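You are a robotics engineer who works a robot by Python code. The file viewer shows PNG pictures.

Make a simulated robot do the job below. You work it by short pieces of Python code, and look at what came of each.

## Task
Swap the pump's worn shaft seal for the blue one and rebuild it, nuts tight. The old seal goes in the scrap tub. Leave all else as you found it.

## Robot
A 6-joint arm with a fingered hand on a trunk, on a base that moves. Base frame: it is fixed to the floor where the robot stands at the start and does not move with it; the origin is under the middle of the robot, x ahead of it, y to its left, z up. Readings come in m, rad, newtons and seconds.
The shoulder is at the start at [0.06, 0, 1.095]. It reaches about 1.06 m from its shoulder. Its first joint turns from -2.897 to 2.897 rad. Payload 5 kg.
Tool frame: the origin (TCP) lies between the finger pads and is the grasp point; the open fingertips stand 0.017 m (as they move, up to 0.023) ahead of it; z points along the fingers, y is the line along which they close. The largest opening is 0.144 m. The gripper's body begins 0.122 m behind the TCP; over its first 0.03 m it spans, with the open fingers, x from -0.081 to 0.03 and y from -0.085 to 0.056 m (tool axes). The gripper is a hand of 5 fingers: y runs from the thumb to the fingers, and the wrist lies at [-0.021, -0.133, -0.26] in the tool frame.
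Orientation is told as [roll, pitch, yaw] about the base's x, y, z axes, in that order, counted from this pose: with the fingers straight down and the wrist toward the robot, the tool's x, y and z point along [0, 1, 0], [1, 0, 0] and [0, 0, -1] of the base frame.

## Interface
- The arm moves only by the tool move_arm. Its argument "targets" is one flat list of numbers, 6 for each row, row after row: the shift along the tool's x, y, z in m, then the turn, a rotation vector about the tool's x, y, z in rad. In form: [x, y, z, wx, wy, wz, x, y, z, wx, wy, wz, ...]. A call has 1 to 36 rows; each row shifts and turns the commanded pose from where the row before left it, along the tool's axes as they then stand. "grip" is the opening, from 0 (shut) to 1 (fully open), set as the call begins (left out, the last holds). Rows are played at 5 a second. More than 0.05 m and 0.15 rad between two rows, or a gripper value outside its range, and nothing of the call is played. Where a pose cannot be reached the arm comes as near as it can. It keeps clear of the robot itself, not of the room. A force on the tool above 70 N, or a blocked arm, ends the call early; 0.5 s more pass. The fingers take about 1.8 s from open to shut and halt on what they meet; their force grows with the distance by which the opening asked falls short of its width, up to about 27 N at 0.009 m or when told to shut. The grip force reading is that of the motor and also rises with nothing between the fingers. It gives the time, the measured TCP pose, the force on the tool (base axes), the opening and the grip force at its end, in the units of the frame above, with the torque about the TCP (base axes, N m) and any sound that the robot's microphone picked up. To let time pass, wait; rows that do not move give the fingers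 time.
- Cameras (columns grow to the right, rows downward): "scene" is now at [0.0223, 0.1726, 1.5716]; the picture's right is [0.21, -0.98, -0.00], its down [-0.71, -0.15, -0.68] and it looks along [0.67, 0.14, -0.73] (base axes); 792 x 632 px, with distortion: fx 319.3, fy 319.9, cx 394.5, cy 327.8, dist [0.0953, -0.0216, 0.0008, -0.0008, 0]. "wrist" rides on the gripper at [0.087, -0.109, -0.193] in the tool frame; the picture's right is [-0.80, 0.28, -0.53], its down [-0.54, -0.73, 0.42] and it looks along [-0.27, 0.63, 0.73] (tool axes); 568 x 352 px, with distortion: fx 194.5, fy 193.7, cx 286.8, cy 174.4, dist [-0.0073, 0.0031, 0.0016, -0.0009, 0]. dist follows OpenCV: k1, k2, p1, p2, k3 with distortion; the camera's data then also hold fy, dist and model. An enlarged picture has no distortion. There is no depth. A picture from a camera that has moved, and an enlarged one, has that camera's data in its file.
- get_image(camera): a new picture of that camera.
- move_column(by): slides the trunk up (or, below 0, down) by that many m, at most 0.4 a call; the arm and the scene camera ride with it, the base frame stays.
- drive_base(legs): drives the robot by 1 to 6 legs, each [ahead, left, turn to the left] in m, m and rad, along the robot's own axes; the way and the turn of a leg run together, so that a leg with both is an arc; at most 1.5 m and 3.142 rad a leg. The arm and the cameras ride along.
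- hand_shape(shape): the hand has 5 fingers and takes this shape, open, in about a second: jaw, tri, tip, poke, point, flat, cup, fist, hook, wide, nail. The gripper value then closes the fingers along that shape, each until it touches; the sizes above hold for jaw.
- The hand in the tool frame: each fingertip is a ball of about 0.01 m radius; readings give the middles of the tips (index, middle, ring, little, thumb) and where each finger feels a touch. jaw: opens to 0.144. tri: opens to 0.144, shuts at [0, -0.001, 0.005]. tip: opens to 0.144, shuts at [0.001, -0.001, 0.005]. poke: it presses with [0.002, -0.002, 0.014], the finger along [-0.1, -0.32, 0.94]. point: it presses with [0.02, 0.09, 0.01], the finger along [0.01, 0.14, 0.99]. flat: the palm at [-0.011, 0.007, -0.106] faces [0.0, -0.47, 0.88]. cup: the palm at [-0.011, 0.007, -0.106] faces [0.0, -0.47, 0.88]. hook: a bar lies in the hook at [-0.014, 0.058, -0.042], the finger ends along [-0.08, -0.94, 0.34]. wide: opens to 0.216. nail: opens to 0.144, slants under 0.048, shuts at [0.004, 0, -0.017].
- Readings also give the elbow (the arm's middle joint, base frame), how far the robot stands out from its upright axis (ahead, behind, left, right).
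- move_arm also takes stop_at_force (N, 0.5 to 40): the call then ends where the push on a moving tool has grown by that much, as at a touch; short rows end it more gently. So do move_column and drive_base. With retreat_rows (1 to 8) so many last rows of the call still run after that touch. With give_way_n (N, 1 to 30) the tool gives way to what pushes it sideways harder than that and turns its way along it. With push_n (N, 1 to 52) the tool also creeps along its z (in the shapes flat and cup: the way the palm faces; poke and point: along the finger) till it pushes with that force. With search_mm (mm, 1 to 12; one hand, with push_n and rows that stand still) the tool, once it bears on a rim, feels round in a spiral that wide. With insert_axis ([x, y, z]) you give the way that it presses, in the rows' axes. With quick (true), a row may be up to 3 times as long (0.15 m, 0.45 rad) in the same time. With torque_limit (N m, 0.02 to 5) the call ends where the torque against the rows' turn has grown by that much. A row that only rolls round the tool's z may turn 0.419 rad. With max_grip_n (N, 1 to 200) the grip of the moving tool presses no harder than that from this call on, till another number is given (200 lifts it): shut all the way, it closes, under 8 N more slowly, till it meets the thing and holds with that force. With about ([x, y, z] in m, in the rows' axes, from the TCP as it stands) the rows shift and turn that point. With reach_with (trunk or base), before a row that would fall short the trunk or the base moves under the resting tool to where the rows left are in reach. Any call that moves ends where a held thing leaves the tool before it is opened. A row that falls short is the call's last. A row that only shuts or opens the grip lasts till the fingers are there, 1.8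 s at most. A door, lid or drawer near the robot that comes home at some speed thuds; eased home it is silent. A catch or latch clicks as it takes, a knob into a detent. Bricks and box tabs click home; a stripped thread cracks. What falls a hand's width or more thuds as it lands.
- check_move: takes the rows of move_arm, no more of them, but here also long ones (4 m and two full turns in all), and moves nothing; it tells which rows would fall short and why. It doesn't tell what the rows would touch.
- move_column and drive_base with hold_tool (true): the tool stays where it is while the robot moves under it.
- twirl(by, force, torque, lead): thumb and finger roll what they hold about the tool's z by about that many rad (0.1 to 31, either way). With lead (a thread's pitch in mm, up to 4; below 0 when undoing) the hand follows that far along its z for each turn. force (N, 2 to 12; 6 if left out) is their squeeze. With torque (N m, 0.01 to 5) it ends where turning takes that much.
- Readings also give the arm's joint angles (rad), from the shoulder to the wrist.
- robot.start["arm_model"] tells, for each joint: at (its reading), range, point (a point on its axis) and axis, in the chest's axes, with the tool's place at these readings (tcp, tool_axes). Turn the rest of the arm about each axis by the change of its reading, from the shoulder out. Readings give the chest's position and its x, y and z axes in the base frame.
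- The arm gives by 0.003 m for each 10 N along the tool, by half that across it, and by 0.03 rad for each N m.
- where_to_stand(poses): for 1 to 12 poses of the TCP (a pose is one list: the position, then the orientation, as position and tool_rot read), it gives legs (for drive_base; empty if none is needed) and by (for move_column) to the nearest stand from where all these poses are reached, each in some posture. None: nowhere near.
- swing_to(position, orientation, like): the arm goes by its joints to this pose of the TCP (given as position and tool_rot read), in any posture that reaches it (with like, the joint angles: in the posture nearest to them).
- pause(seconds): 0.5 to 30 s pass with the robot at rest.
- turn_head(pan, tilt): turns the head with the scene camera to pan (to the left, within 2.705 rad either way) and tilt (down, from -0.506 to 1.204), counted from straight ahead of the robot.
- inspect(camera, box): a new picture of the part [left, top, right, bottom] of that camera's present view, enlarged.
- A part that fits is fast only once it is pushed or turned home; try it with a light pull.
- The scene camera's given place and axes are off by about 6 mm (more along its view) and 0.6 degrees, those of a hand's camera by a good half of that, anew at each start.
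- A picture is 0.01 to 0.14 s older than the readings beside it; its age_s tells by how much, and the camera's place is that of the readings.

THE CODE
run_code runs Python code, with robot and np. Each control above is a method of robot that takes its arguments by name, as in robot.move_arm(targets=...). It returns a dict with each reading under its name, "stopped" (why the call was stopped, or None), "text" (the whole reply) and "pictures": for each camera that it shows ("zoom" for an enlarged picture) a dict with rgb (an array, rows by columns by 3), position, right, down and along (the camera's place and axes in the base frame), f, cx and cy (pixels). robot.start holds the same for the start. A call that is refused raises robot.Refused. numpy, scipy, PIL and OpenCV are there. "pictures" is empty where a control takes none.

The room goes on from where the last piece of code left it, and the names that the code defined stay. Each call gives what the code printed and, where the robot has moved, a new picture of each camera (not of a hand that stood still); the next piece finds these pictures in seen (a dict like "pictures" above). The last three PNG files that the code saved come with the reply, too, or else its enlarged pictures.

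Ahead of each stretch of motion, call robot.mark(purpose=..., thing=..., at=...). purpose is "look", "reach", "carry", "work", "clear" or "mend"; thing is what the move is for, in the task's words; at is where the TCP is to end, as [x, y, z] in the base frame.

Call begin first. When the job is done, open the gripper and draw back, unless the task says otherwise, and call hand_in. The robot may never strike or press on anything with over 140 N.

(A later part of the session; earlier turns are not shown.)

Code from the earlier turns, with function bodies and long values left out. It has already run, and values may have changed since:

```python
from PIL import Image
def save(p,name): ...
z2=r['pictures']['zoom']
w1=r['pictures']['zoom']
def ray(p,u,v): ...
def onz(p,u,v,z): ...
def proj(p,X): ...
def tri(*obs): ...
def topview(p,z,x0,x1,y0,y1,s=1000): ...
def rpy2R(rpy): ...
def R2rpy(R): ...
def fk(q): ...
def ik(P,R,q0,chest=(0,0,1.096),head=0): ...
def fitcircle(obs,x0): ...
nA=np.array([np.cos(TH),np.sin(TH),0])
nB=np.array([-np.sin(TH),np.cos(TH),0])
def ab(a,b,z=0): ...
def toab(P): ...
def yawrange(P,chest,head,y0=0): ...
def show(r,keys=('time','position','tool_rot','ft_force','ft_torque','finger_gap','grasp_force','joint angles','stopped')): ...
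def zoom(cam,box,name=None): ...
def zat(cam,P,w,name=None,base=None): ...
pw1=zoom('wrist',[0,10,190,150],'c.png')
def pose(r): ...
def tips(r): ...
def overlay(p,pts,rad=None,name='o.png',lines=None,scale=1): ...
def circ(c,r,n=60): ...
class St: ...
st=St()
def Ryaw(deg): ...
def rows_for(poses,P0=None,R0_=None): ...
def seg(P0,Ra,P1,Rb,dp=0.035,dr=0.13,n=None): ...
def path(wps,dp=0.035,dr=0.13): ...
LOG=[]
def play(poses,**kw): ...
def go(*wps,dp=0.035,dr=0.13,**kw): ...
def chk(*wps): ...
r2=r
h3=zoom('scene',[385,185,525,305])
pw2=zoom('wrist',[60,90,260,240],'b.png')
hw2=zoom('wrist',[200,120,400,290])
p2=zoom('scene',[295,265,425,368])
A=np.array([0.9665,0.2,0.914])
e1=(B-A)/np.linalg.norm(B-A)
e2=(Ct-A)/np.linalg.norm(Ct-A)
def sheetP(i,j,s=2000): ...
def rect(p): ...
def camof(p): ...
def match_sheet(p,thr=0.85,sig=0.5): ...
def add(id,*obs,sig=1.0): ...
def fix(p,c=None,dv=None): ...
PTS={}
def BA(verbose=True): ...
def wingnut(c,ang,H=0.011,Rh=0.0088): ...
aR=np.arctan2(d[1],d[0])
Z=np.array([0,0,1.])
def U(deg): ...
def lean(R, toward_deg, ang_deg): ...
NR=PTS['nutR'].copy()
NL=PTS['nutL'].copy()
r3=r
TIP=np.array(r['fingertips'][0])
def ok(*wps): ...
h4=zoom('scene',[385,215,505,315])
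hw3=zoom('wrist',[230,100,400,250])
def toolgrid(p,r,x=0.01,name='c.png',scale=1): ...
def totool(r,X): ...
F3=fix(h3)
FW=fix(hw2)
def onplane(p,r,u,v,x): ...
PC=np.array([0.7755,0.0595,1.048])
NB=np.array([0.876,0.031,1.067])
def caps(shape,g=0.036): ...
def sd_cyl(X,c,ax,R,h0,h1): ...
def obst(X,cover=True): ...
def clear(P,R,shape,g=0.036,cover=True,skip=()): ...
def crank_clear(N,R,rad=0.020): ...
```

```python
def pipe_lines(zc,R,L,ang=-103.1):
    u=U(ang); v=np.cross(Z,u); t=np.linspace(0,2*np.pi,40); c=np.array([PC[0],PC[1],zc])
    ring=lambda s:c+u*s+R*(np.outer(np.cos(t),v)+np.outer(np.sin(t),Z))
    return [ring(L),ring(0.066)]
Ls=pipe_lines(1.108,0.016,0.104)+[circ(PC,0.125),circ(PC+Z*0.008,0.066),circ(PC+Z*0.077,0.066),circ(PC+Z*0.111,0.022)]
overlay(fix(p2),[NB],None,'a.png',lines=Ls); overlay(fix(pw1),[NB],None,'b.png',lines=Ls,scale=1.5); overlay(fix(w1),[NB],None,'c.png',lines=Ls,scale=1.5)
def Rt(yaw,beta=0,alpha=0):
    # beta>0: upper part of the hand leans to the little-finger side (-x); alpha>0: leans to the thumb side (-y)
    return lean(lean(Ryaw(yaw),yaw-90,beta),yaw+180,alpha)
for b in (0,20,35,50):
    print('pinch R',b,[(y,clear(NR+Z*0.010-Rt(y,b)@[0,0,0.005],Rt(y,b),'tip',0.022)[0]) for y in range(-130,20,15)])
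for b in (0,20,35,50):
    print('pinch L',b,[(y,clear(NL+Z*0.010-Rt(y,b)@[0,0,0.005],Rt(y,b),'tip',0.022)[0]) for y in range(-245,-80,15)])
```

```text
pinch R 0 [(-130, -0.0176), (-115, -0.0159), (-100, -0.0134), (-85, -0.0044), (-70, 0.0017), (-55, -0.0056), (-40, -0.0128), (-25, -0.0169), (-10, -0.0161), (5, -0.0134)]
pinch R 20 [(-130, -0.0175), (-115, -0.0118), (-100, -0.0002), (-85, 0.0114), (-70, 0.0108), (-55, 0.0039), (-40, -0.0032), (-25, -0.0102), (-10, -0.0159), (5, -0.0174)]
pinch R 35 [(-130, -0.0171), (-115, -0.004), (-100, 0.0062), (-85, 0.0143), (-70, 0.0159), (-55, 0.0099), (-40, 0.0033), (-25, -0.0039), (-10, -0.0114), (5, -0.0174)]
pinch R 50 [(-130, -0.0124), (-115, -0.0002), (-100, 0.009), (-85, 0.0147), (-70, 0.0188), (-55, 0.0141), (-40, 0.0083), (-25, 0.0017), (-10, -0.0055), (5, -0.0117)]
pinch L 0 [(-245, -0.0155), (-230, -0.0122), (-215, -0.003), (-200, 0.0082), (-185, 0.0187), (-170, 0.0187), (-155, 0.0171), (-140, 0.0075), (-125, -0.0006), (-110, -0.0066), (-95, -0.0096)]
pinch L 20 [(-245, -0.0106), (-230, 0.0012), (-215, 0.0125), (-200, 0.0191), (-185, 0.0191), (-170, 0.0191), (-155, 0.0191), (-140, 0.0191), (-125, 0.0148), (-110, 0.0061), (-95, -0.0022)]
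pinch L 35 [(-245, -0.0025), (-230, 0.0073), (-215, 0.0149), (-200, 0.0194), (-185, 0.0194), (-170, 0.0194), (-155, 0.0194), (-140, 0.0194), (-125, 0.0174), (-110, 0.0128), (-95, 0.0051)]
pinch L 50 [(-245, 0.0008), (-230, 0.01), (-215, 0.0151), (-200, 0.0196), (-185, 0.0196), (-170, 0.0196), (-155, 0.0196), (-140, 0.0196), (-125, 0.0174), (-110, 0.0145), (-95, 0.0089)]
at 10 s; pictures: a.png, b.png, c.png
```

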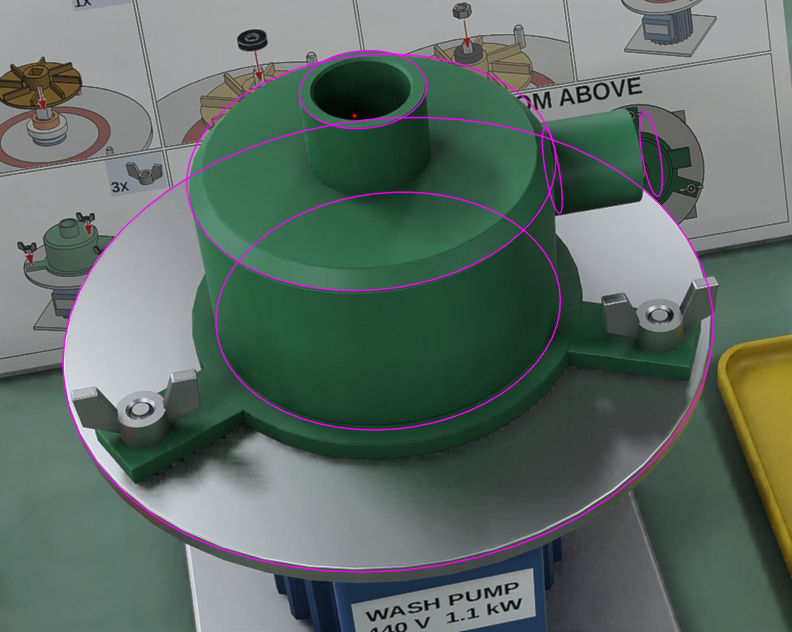

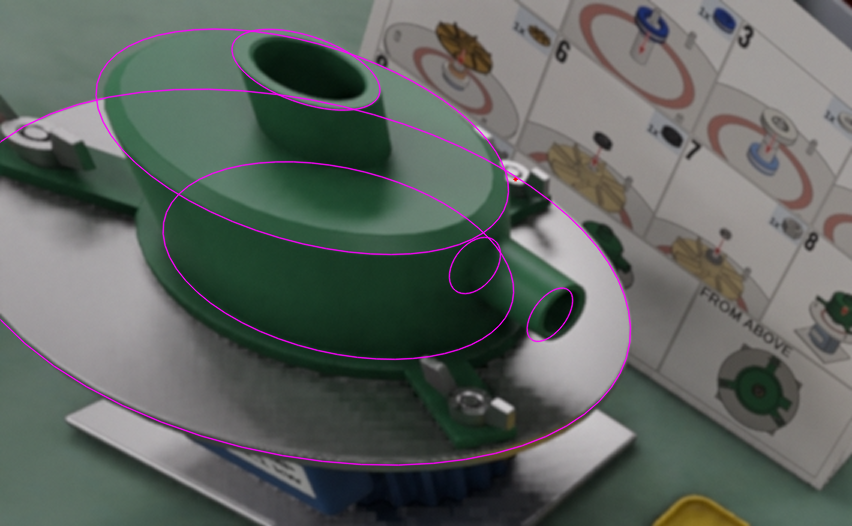

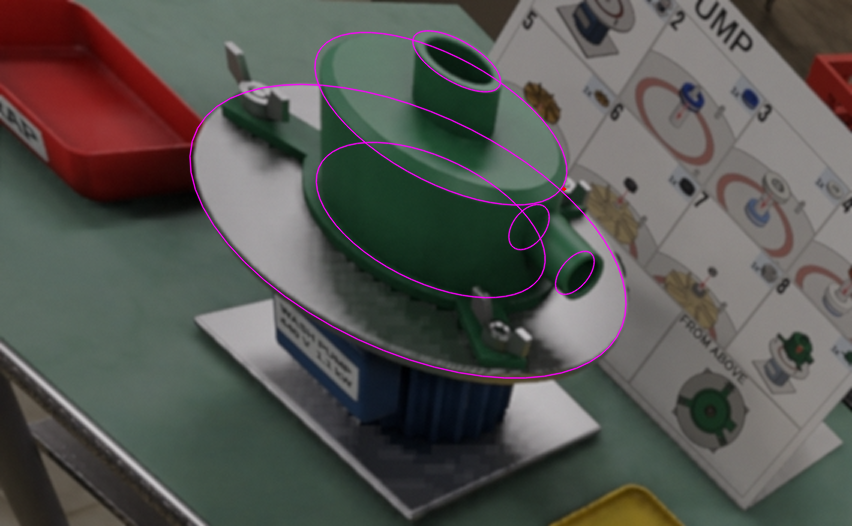

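```python
PE,e=tri((fix(p2),633,155),(fix(pw1),374,207),(fix(w1),387,180),(fix(z2),604,207)); print(PE,e,toab(PE)-toab(PC))
PIPE0=PE+nB*0.098
def obst(X,cover=True):
    D={'plate':sd_cyl(X,PC,Z,0.125,-0.008,0),'motor':sd_cyl(X,PC,Z,0.075,-0.15,0),'table':X[:,2]-0.90}
    if cover:
        D['cover']=sd_cyl(X,PC,Z,0.066,0,0.08); D['inlet']=sd_cyl(X,PC,Z,0.022,0,0.112); D['pipe']=sd_cyl(X,PIPE0,-nB,0.017,0,0.099)
    n=np.cross(e1,e2); n*=-np.sign(n@nA); s=(X-A)@e1; t=(X-A)@e2
    D['sheet']=np.sqrt(np.maximum(np.maximum(-s,s-0.42),0)**2+np.maximum(t-0.3,0)**2+((X-A)@n)**2)
    return D
t=np.linspace(0,2*np.pi,40); ring=lambda c:c+0.0165*(np.outer(np.cos(t),nA)+np.outer(np.sin(t),Z))
overlay(fix(p2),None,None,'a.png',lines=[ring(PE),ring(PE+nB*0.03)]); overlay(fix(pw2),None,None,'b.png',lines=[ring(PE),ring(PE+nB*0.03)],scale=1.5)
for yaw in (-30,-10,10,25,40,55):
    for ln in (0,8):
        R=lean(Ryaw(yaw),195,ln)
        print('R',yaw,ln,crank_clear(NR,R),crank_clear(NR+Z*0.01,R),ok((NR+0.02*U(170)+Z*0.006-R@TIP,R))[0], ik(NR+0.02*U(170)+Z*0.006-R@TIP,R,r3['joint angles'],r3['chest position'],-0.232)[0].round(2))
for b in (0,20,35):
    print('pinch R',b,[(y,clear(NR+Z*0.010-Rt(y,b)@[0,0,0.005],Rt(y,b),'tip',0.022)[0]) for y in range(-130,20,15)])
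```

```text
[ 0.7634 -0.0411  1.1013] [0.0017, 0.001, 0.002, 0.001] [ 0.011  -0.1007]
R -30 0 (0.0083, 'cover') (0.0075, 'pipe') False [-0.05 -0.65  0.    2.48 -0.53  0.83  0.3 ]
R -30 8 (0.0105, 'cover') (0.0097, 'pipe') False [ 0.02 -0.71  0.    2.57 -0.37  0.67  0.25]
R -10 0 (0.0083, 'pipe') (0.0075, 'pipe') True [ 0.29 -0.6   0.    2.46  0.11  0.81 -0.74]
R -10 8 (0.0105, 'cover') (0.0096, 'pipe') True [ 0.4  -0.65  0.    2.57  0.44  0.73 -1.03]
R 10 0 (0.008, 'pipe') (0.0072, 'pipe') True [ 0.49 -0.41  0.    2.33  0.37  1.05 -1.51]
R 10 8 (0.0105, 'cover') (0.0094, 'pipe') False [ 0.59 -0.43  0.    2.43  0.61  1.03 -1.77]
R 25 0 (0.0077, 'pipe') (0.0068, 'pipe') False [ 0.55 -0.24  0.    2.19  0.36  1.24 -1.88]
R 25 8 (0.0102, 'pipe') (0.009, 'pipe') False [ 0.64 -0.25  0.    2.28  0.55  1.24 -2.1 ]
R 40 0 (0.0072, 'pipe') (0.0063, 'pipe') True [ 0.55 -0.07  0.    2.03  0.28  1.44 -2.16]
R 40 8 (0.0098, 'pipe') (0.0086, 'pipe') False [ 0.63 -0.09  0.    2.12  0.44  1.42 -2.35]
R 55 0 (0.0063, 'pipe') (0.0058, 'pipe') True [ 0.53  0.09  0.    1.85  0.17  1.63 -2.4 ]
R 55 8 (0.0092, 'pipe') (0.0082, 'pipe') False [ 0.59  0.06  0.    1.94  0.31  1.59 -2.56]
pinch R 0 [(-130, -0.0176), (-115, -0.0159), (-100, -0.0134), (-85, -0.0044), (-70, 0.0068), (-55, 0.0046), (-40, -0.0019), (-25, -0.0039), (-10, -0.0033), (5, -0.0007)]
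pinch R 20 [(-130, -0.0175), (-115, -0.0118), (-100, -0.0002), (-85, 0.0114), (-70, 0.0183), (-55, 0.014), (-40, 0.0068), (-25, 0.0004), (-10, -0.0039), (5, -0.0042)]
pinch R 35 [(-130, -0.0171), (-115, -0.004), (-100, 0.0062), (-85, 0.0143), (-70, 0.0186), (-55, 0.0185), (-40, 0.0121), (-25, 0.0051), (-10, -0.0019), (5, -0.0081)]
at 10 s; pictures: scene, wrist, a.png, b.png
```

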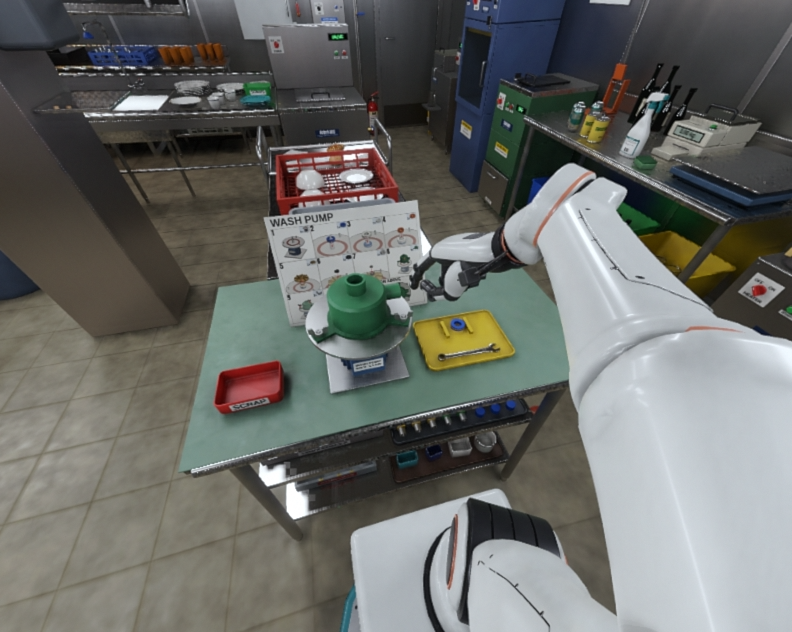

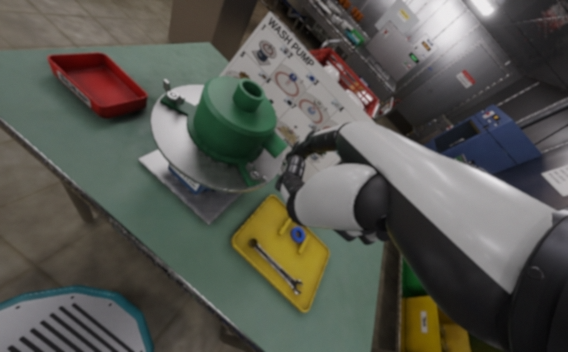

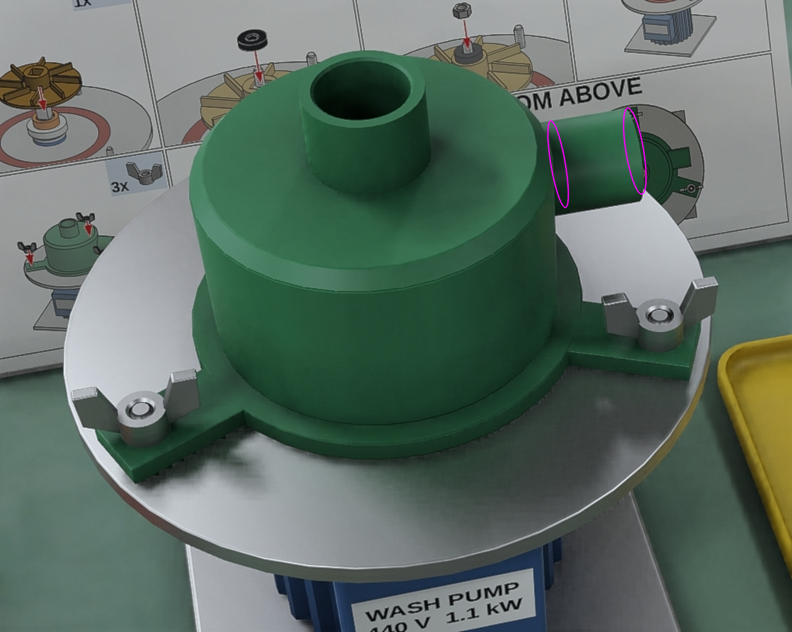

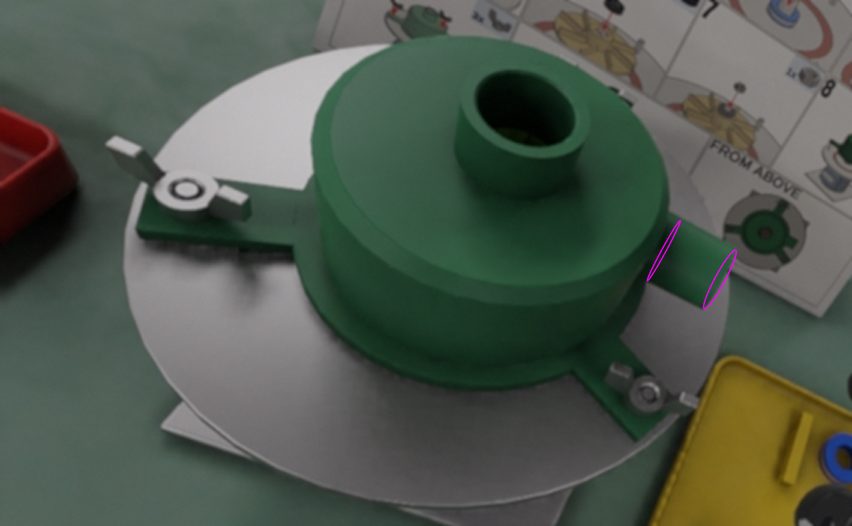

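```python
def chkp(poses):
    c=robot.check_move(targets=[float(x) for x in rows_for(poses[:36]).ravel()]); return c['text'].split('\nfingertips')[0]
for yaw in (-15,-10,-5,0):
    R=Ryaw(yaw)
    ps=[(NR+0.021*U(205)+Z*0.06-R@TIP,R),(NR+0.021*U(205)+Z*0.03-R@TIP,R)]+[(NR+0.023*U(a)+Z*h-R@TIP,R) for h in (0.004,0.02) for a in range(205,565,30)]
    print(yaw,chkp(ps))
```

```text
-15 would fall short: row 13, 25, 26 (row 13: the arm would meet the robot's body; short by 0.006 m and 0.0 rad; the last pose is in reach with the trunk moved by 0.05 m; with reach_with the robot looks for a place from which the rows are in reach)
-10 every row is in reach
-5 every row is in reach
0 every row is in reach
at 10 s; pictures: scene, wrist
```

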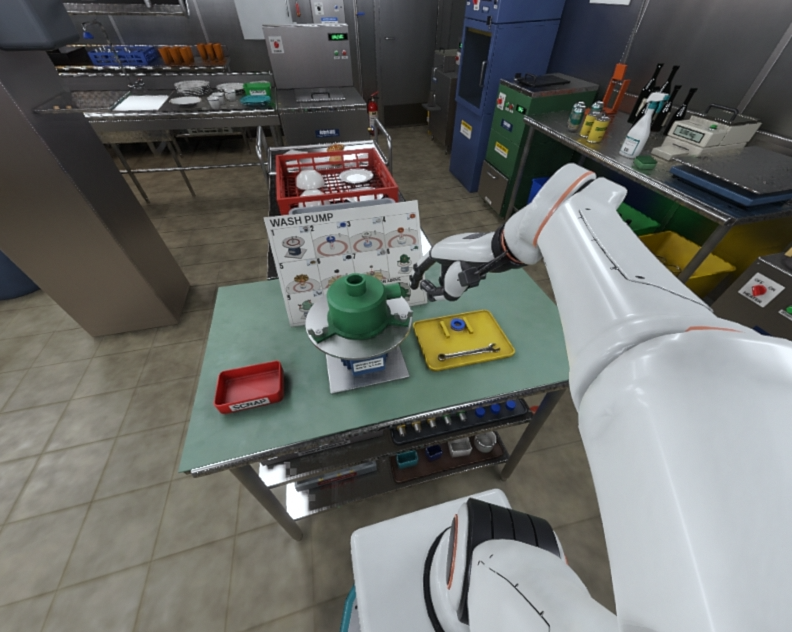

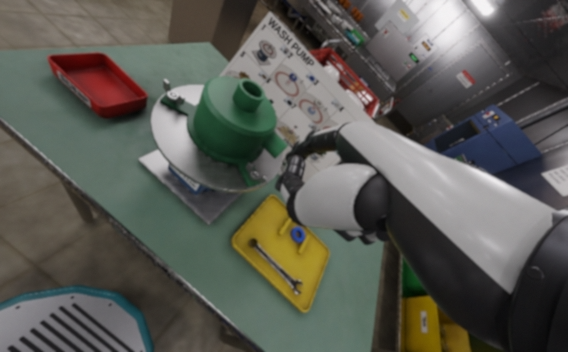

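```python
def sync():
    st.P,st.R=pose(st.r)
def play(poses,check=True,**kw):
    r=None
    for i in range(0,len(poses),36):
        ch=poses[i:i+36]
        if check:
            t=chkp(ch)
            if not t.startswith('every row'): raise RuntimeError(t)
        rows=rows_for(ch)
        r=robot.move_arm(targets=[float(x) for x in rows.ravel()],**kw); st.r=r; LOG.append(r)
        Pm,Rm=pose(r)
        short='out of reach' in r['text']
        if short: print('SHORT',r['text'])
        if r['stopped'] or short or 'push_n' in kw or 'give_way_n' in kw:
            st.P,st.R=Pm,Rm
            if r['stopped'] or short: break
        else: st.P,st.R=np.array(ch[-1][0]),ch[-1][1]
    return r
def brief(r):
    extra=[l for l in r['text'].split('\n') if l.split(':')[0] not in ('time','position','tool_rot','ft_force','ft_torque','finger_gap','grasp_force','shape','fingertips','joint angles','elbow','trunk travel left (down, up)','robot x, y, heading','stands out','chest position','chest axes','head pan, tilt',"joints allow a turn about the tool's z of")]
    print('t',r['time'],'P',r['position'],'rot',np.degrees(r['tool_rot']).round(1),'F',r['ft_force'],'T',r['ft_torque'],'gap',r['finger_gap'],'gf',r['grasp_force'],'stop',r['stopped'],extra)
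sync()
Rr=Ryaw(-5)
Pt=NR+0.0205*U(203)+Z*0.024
robot.mark(purpose="reach",thing="right wing nut",at=list(Pt-Rr@TIP))
r=go((Pt-Rr@TIP+Z*0.02,Rr),(Pt-Rr@TIP,Rr),dp=0.02); brief(r); print(tips(r)[0],Pt,r['fingertips'][0])
r4=r
s4=zat('scene',NR+Z*0.01,50); overlay(fix(s4),tips(r)[0],0.009,'a.png',lines=wingnut(NR,aR))
w4=zat('wrist',NR+Z*0.01,90); overlay(fix(w4),tips(r)[0],0.009,'b.png',lines=wingnut(NR,aR),scale=1.5)
```

```text
t 11.1 P [0.6021, -0.0464, 1.0889] rot [ 0.5  0.1 -4.8] F [-0.6, 0.0, 0.0] T [0.0, 0.01, 0.03] gap 0.1364 gf 0.1 stop None []
[ 0.6927 -0.0336  1.0892] [ 0.6927 -0.0323  1.0904] [0.0204, 0.0892, -0.0003]
at 11 s; pictures: scene, wrist, a.png, b.png
```

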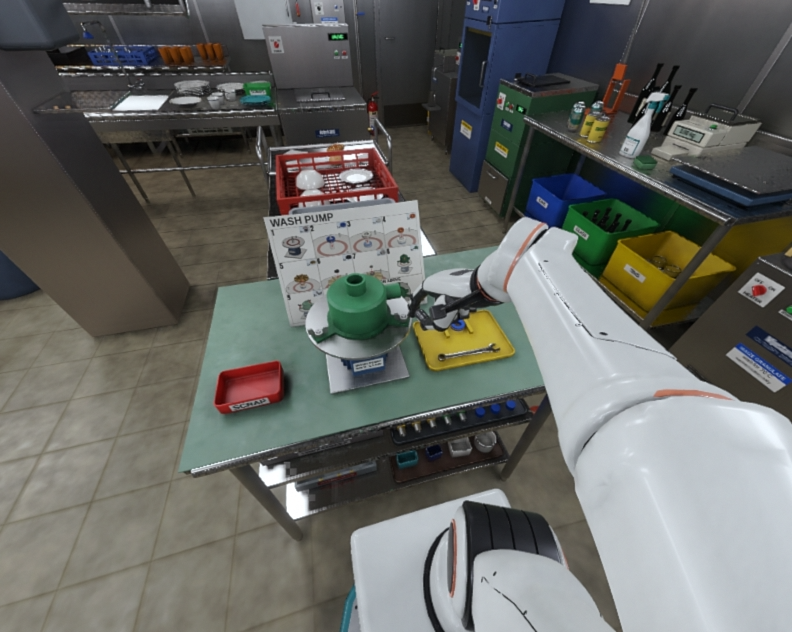

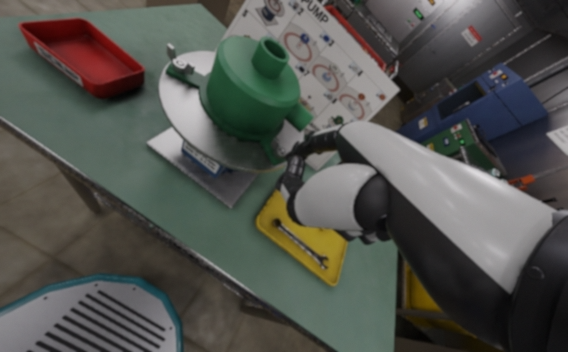

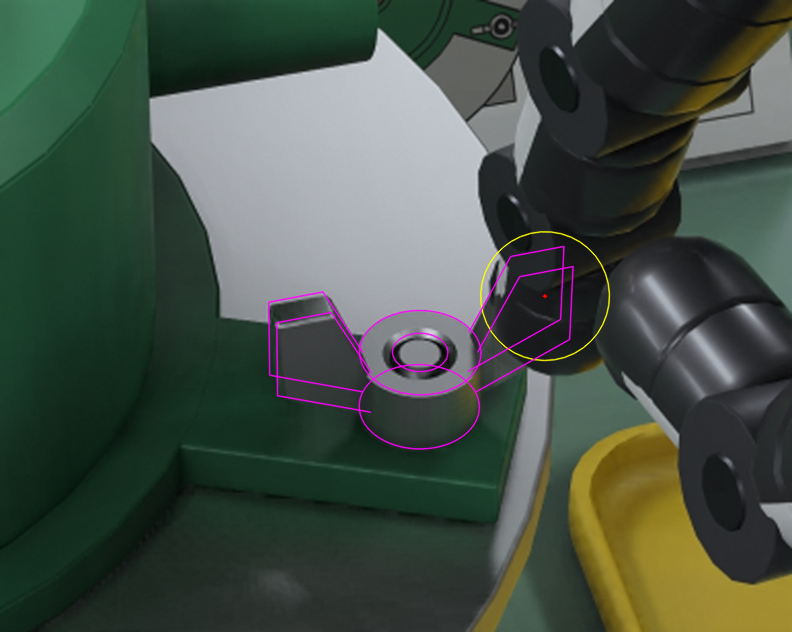

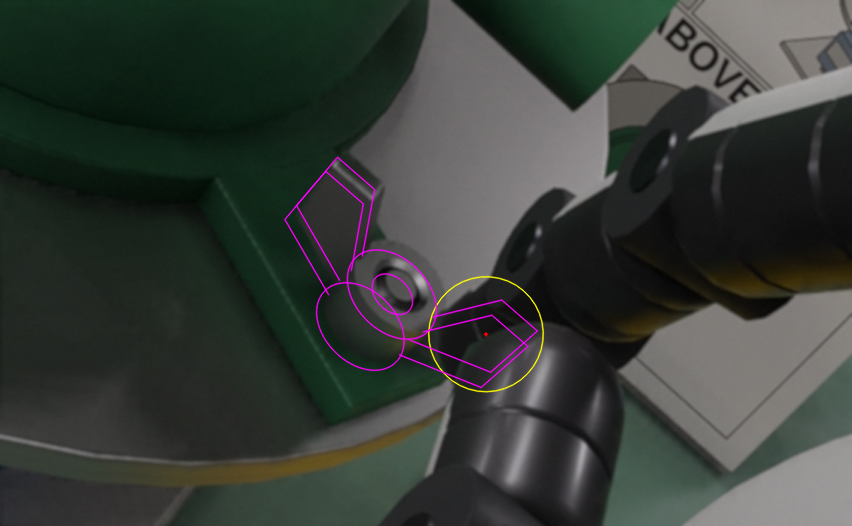

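```python
add('nutR',(w4,400.5/1.5,285.5/1.5),sig=1.5); add('nutR',(s4,420,354),sig=2)
shw4=zoom('wrist',[240,0,420,170]); print(match_sheet(shw4))
wl4=zat('wrist',NL,60); overlay(fix(wl4),NL,None,'a.png',scale=1.5)
BA()
```

```text
14
Llug [0.7379 0.1733 1.0582] [0.0034 0.0015 0.0035]
Llugb [0.74   0.1731 1.0494] [0.0034 0.0015 0.0035]
Lw1 [0.7596 0.1793 1.0811] [0.0036 0.0015 0.0034]
Lw2 [0.7515 0.1455 1.0809] [0.0035 0.0015 0.0034]
Rlug [ 0.6908 -0.0257  1.057 ] [0.0027 0.0017 0.003 ]
Rlugb [ 0.6907 -0.0259  1.0507] [0.0027 0.0016 0.003 ]
Rw1 [ 0.7148 -0.0072  1.0807] [0.0029 0.0016 0.003 ]
Rw2 [ 0.7072 -0.0414  1.0801] [0.0028 0.0017 0.0029]
baseFL [0.7051 0.1772 0.9061] [0.0021 0.0017 0.0028]
inlet [0.775  0.0592 1.16  ] [0.0019 0.0014 0.0021]
nutL [0.7556 0.1625 1.0683] [0.0018 0.0015 0.0022]
nutR [ 0.7116 -0.0244  1.0672] [0.0014 0.0013 0.002 ]
rib1a [ 0.7222 -0.1743  0.9142] [0.0019 0.0017 0.0027]
rib1b [ 0.7775 -0.1892  0.9163] [0.002  0.0018 0.0027]
ring [ 0.6706 -0.1194  0.9136] [0.0015 0.0015 0.0023]
seal [ 0.7488 -0.2254  0.9166] [0.0017 0.0017 0.0026]
ti1s [ 0.609  -0.2968  1.2611] [0.0015 0.0019 0.002 ]
ti2s [ 0.6838 -0.075   1.184 ] [0.0013 0.0013 0.0013]
ti2w [ 0.6836 -0.0768  1.1848] [0.001  0.0014 0.0013]
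  big nutL wrist 20 88 [2.6 0.5]
{'scene': array([-0.0004,  0.0001, -0.0036, -0.0025, -0.0048,  0.0082]), 'wrist': array([ 0.0005,  0.0009,  0.0003, -0.0008, -0.0006,  0.0005])} [0.0015 0.0016 0.0022 0.0021 0.0022 0.0024 0.0012 0.0011 0.002  0.0021 0.002  0.0023] rms 0.37748692357623326
at 11 s; pictures: a.png
```

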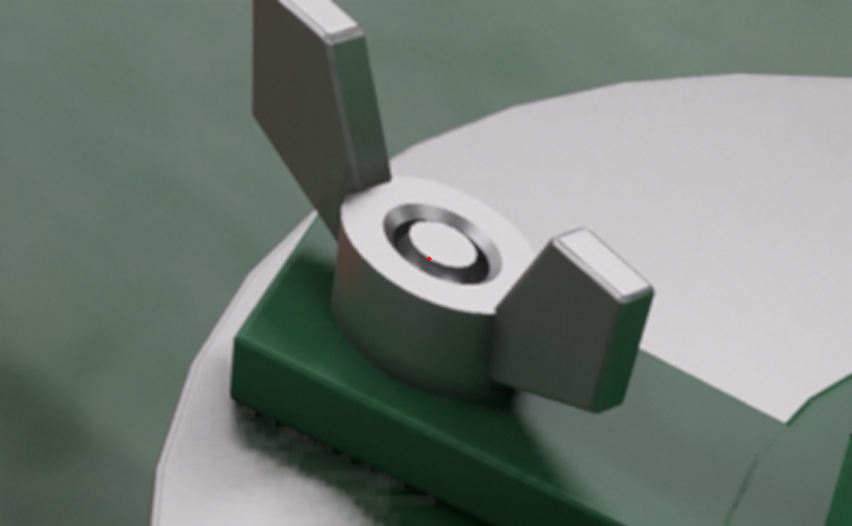

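```python
add('nutL',(wl4,442/1.5,244/1.5),sig=2); BA(False)
NR=PTS['nutR'].copy(); NL=PTS['nutL'].copy(); PC[2]=1.049
sync()
def arc(N,R,a0,a1,rad,h0,h1=None,step=30):
    h1=h0 if h1 is None else h1
    n=max(1,int(np.ceil(abs(a1-a0)/step-1e-6)))
    return [(N+rad*U(a0+(a1-a0)*k/n)+Z*(h0+(h1-h0)*k/n)-R@TIP,R) for k in range(1,n+1)]
def tipinfo(r,N):
    d=tips(r)[0]-N; a=np.degrees(np.arctan2(d[1],d[0]))%360; F=np.array(r['ft_force'])
    print('  tip ang %.1f rad %.4f h %.4f  Ftan %.1f Frad %.1f Fz %.1f'%(a,np.hypot(d[0],d[1]),d[2],F@U(a+90),F@U(a),F[2]),r['fingertips'][0]); return a
robot.mark(purpose="work",thing="right wing nut",at=list(NR+0.02*U(260)+Z*0.006-Rr@TIP))
r=play(seg(st.P,st.R,NR+0.0205*U(205)+Z*0.006-Rr@TIP,Rr,dp=0.01)+arc(NR,Rr,205,265,0.0202,0.006,step=10),stop_at_force=8); brief(r); tipinfo(r,NR)
s=zat('scene',NR+Z*0.01,50); overlay(fix(s),tips(r)[0],0.009,'a.png',lines=wingnut(NR,aR))
```

```text
big nutL wrist 20 88 [2.9 0.5]
{'scene': array([-0.0004,  0.0001, -0.0036, -0.0025, -0.0047,  0.0082]), 'wrist': array([ 0.0004,  0.0008,  0.0002, -0.0008, -0.0004,  0.0005])} [0.0015 0.0016 0.0022 0.0021 0.0022 0.0024 0.0011 0.001  0.002  0.0021 0.0019 0.0023] rms 0.3794363751311565
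t 13.4 P [0.6188, -0.0563, 1.0731] rot [-0.1  0.3 -5. ] F [-1.7, -0.7, -0.7] T [-0.01, 0.04, 0.04] gap 0.0 gf 0.0 stop None ['touch: [[0.025, 0.0983, -0.0044], -, -, -, -]']
  tip ang 264.4 rad 0.0219 h 0.0065  Ftan -1.6 Frad 0.9 Fz -0.7 [0.0181, 0.0894, -0.0011]
at 14 s; pictures: scene, wrist, a.png
```

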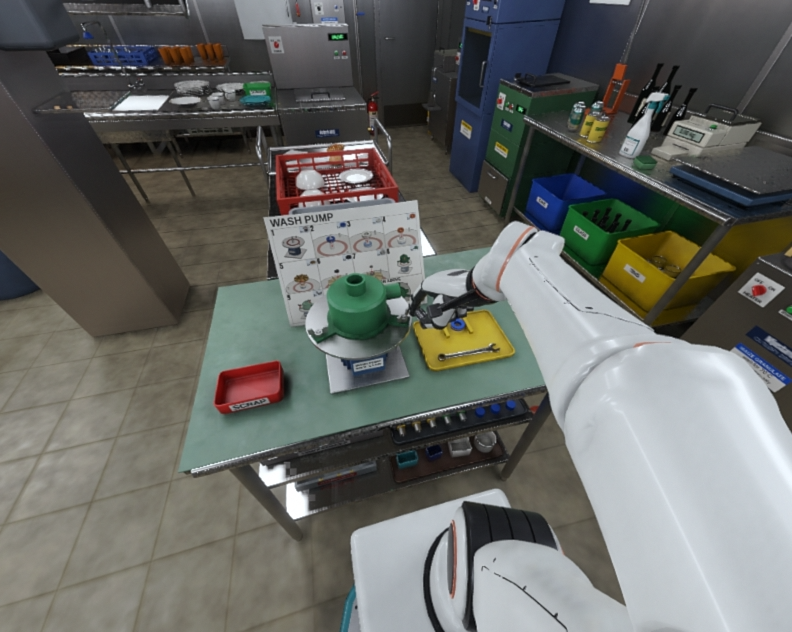

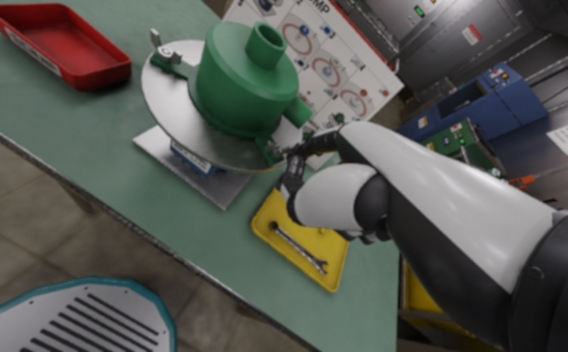

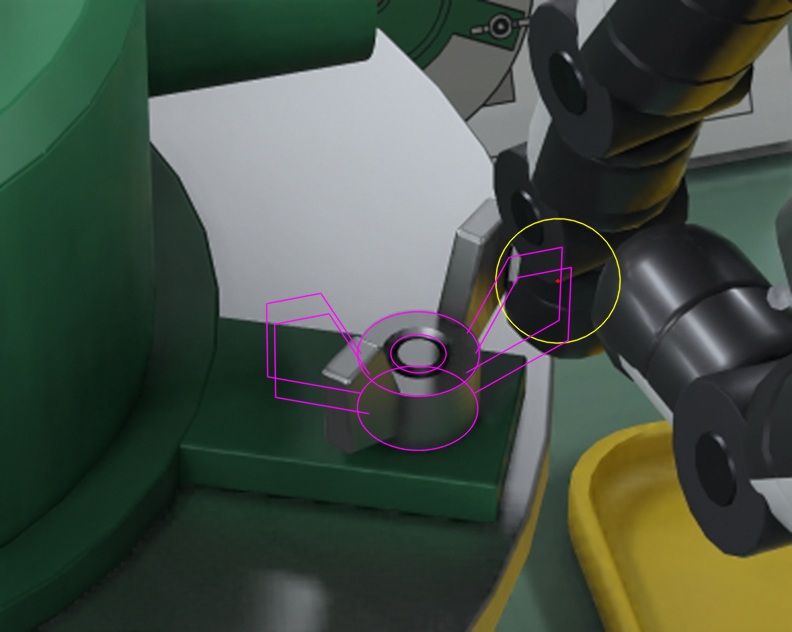

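```python
r=play(arc(NR,Rr,265,265+315,0.0198,0.006,0.007,step=22.5)); brief(r); tipinfo(r,NR)
s=zat('scene',NR+Z*0.01,40); overlay(fix(s),tips(r)[0],0.009,'a.png',lines=wingnut(NR,aR))
w=zat('wrist',NR+Z*0.01,70); overlay(fix(w),tips(r)[0],0.009,'b.png',lines=wingnut(NR,aR),scale=1.5)
```

```text
t 16.9 P [0.606, -0.051, 1.0743] rot [-0.2  0.1 -4.9] F [-1.6, 0.2, 0.2] T [-0.04, 0.05, 0.07] gap 0.1365 gf 0.1 stop None ['touch: [[0.0157, 0.0973, -0.003], -, -, -, -]']
  tip ang 223.3 rad 0.0243 h 0.0061  Ftan -1.2 Frad 1.0 Fz 0.2 [0.0175, 0.0867, 0.0009]
at 17 s; pictures: scene, wrist, a.png, b.png
```

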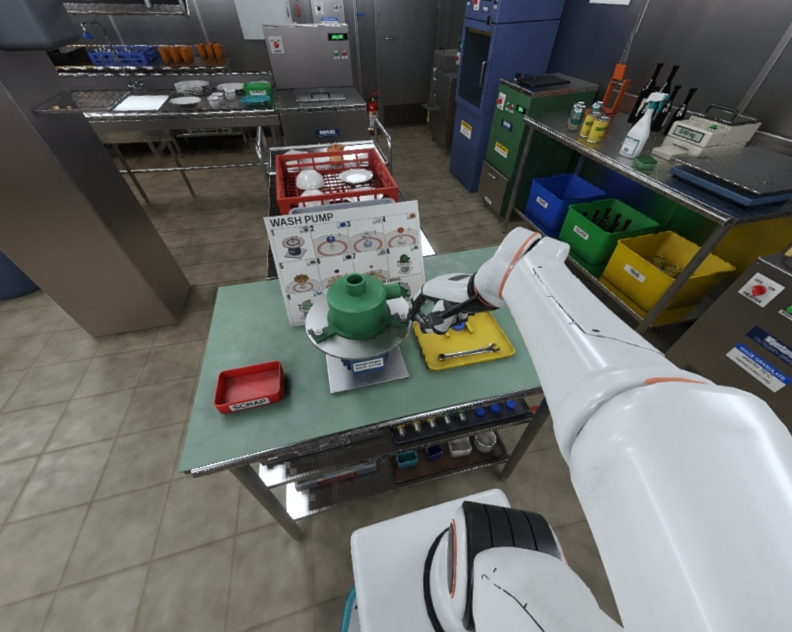

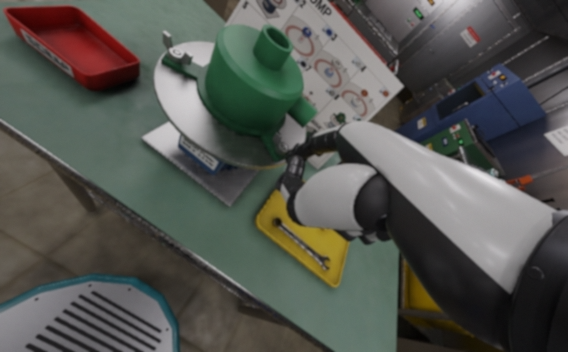

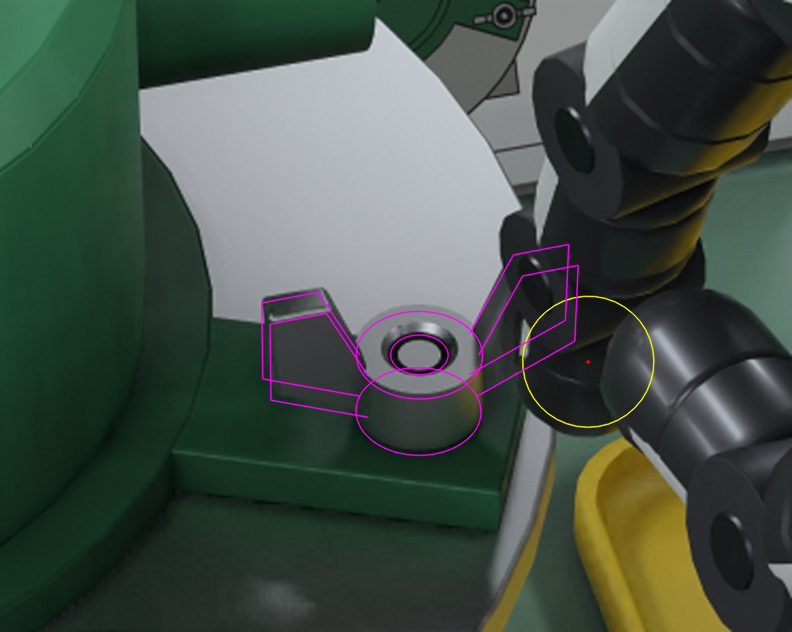

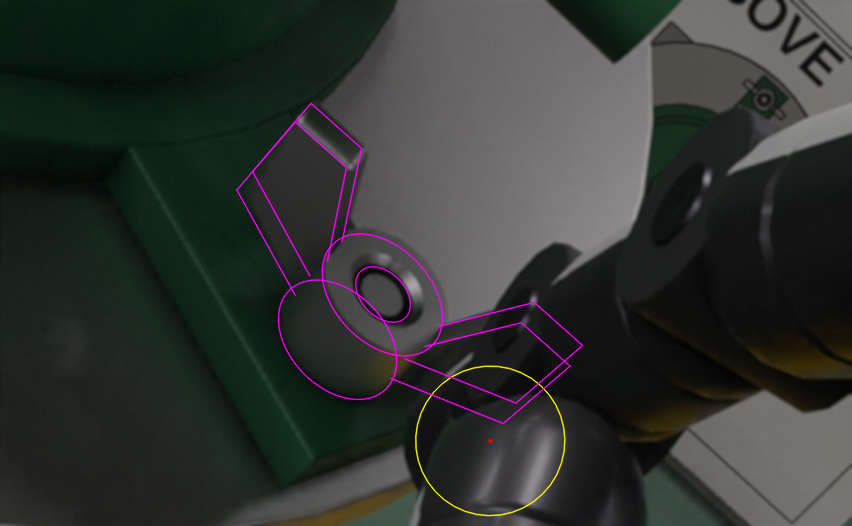

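```python
r=play(arc(NR,Rr,220,220+1080,0.018,0.0072,0.0072+3*0.00125,step=30)); brief(r); tipinfo(r,NR)
s=zat('scene',NR+Z*0.01,40); overlay(fix(s),tips(r)[0],0.009,'a.png',lines=wingnut(NR+Z*0.005,aR))
w=zat('wrist',NR+Z*0.01,70); overlay(fix(w),tips(r)[0],0.009,'b.png',lines=wingnut(NR+Z*0.005,aR),scale=1.5)
```

```text
t 25.2 P [0.6069, -0.0479, 1.0789] rot [-0.2  0.1 -5.3] F [1.0, 0.5, -1.0] T [0.02, -0.02, -0.01] gap 0.1365 gf 0.0 stop None []
  tip ang 218.3 rad 0.0190 h 0.0116  Ftan 0.2 Frad -1.1 Fz -1.0 [0.0201, 0.0883, -0.0001]
at 25 s; pictures: scene, wrist, a.png, b.png
```

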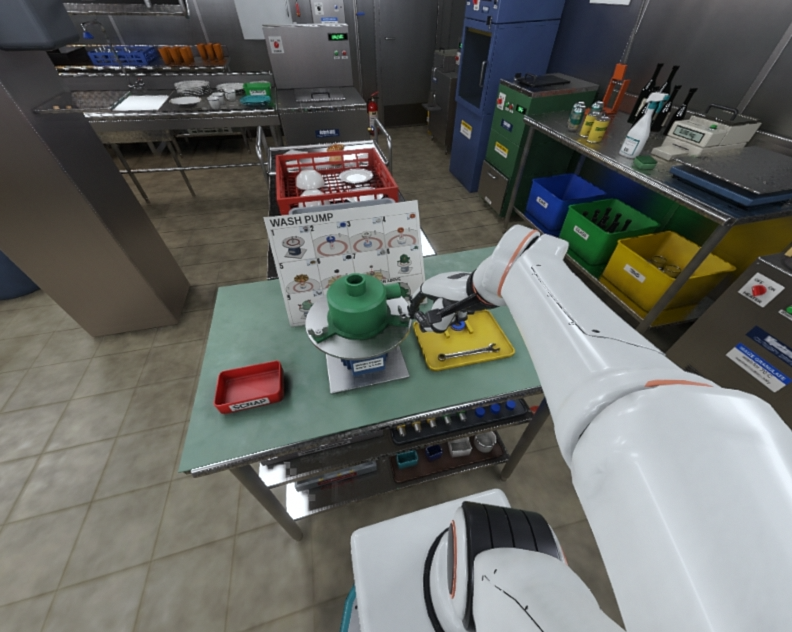

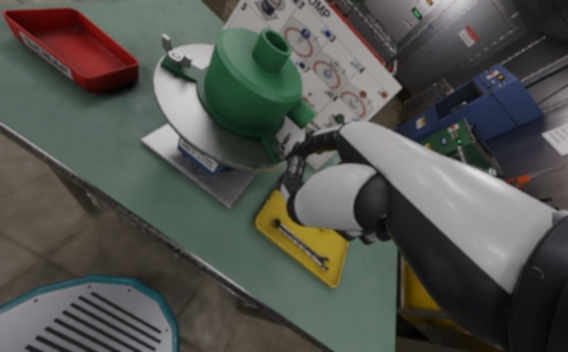

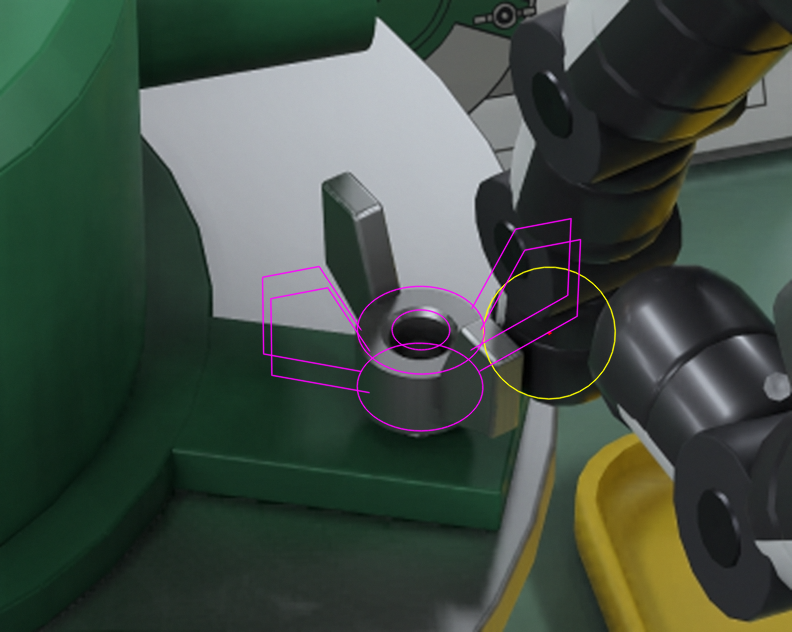

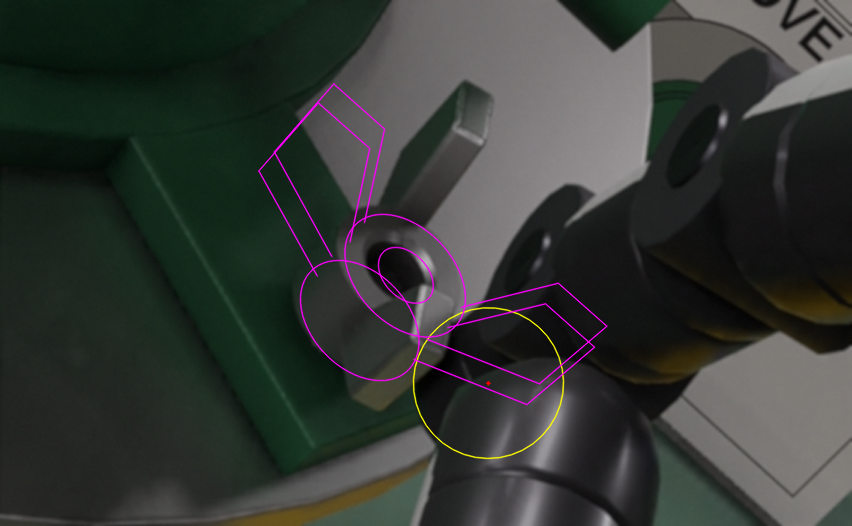

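```python
save(s,'a.png'); Image.fromarray(w['rgb']).resize((1136,702),Image.BICUBIC).save('b.png')
s5,w5=s,w
print('hub',tri((fix(s),420,333),(fix(w),397/1.5,268/1.5)),NR)
print('wing far',tri((fix(s),352,194),(fix(w),473/1.5,111/1.5)))
print('wing near',tri((fix(s),493,343),(fix(w),433/1.5,312/1.5)))
```

```text
hub (array([ 0.7054, -0.0208,  1.0783]), [0.0, 0.0]) [ 0.7116 -0.0243  1.0671]
wing far (array([ 0.7229, -0.0196,  1.0903]), [0.0, 0.0])
wing near (array([ 0.6827, -0.0192,  1.097 ]), [0.0005, 0.0005])
at 25 s; pictures: a.png, b.png
```

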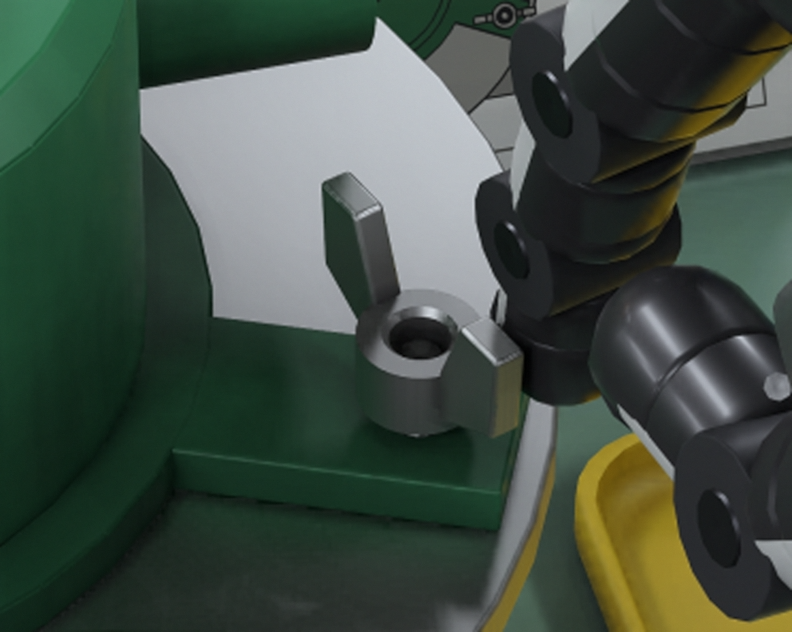

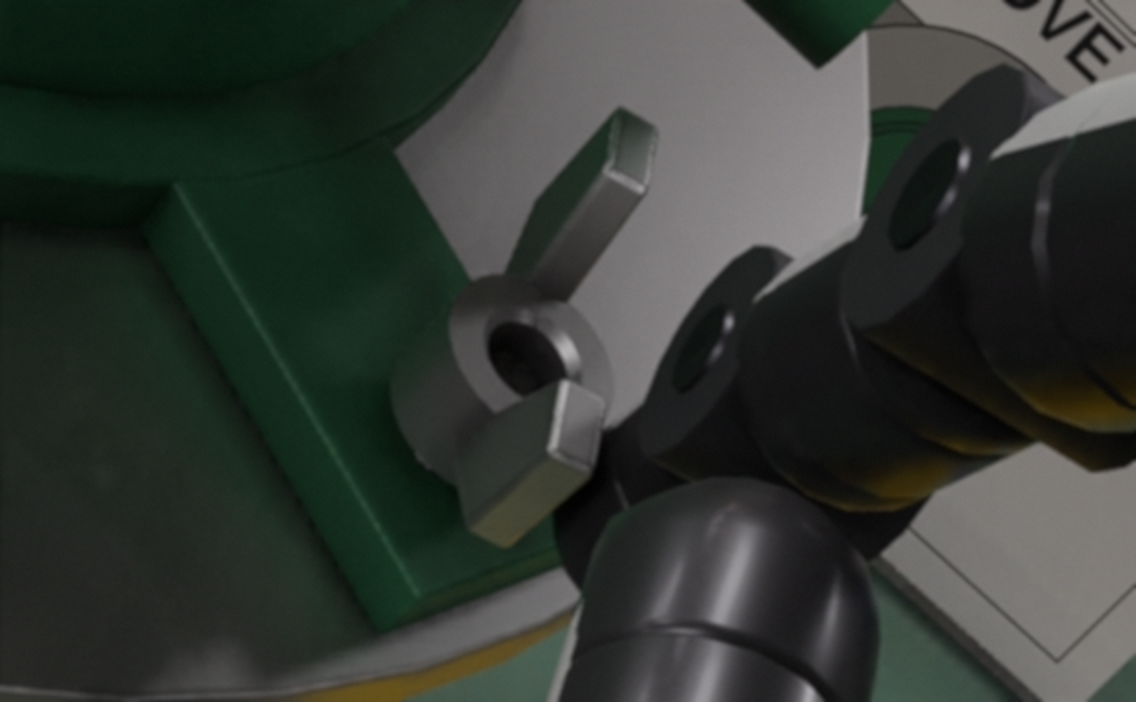

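```python
s6=zat('scene',NR+Z*0.008,22); 
best=wingnut(NR+Z*0.0044,np.radians(-2))
overlay(fix(s6),[PTS['Rlug']],None,'a.png',lines=best); save(s6,'b.png')
overlay(fix(w5),[PTS['Rlug']],None,'c.png',lines=best,scale=2)
```

```text
at 25 s; pictures: a.png, b.png, c.png
```

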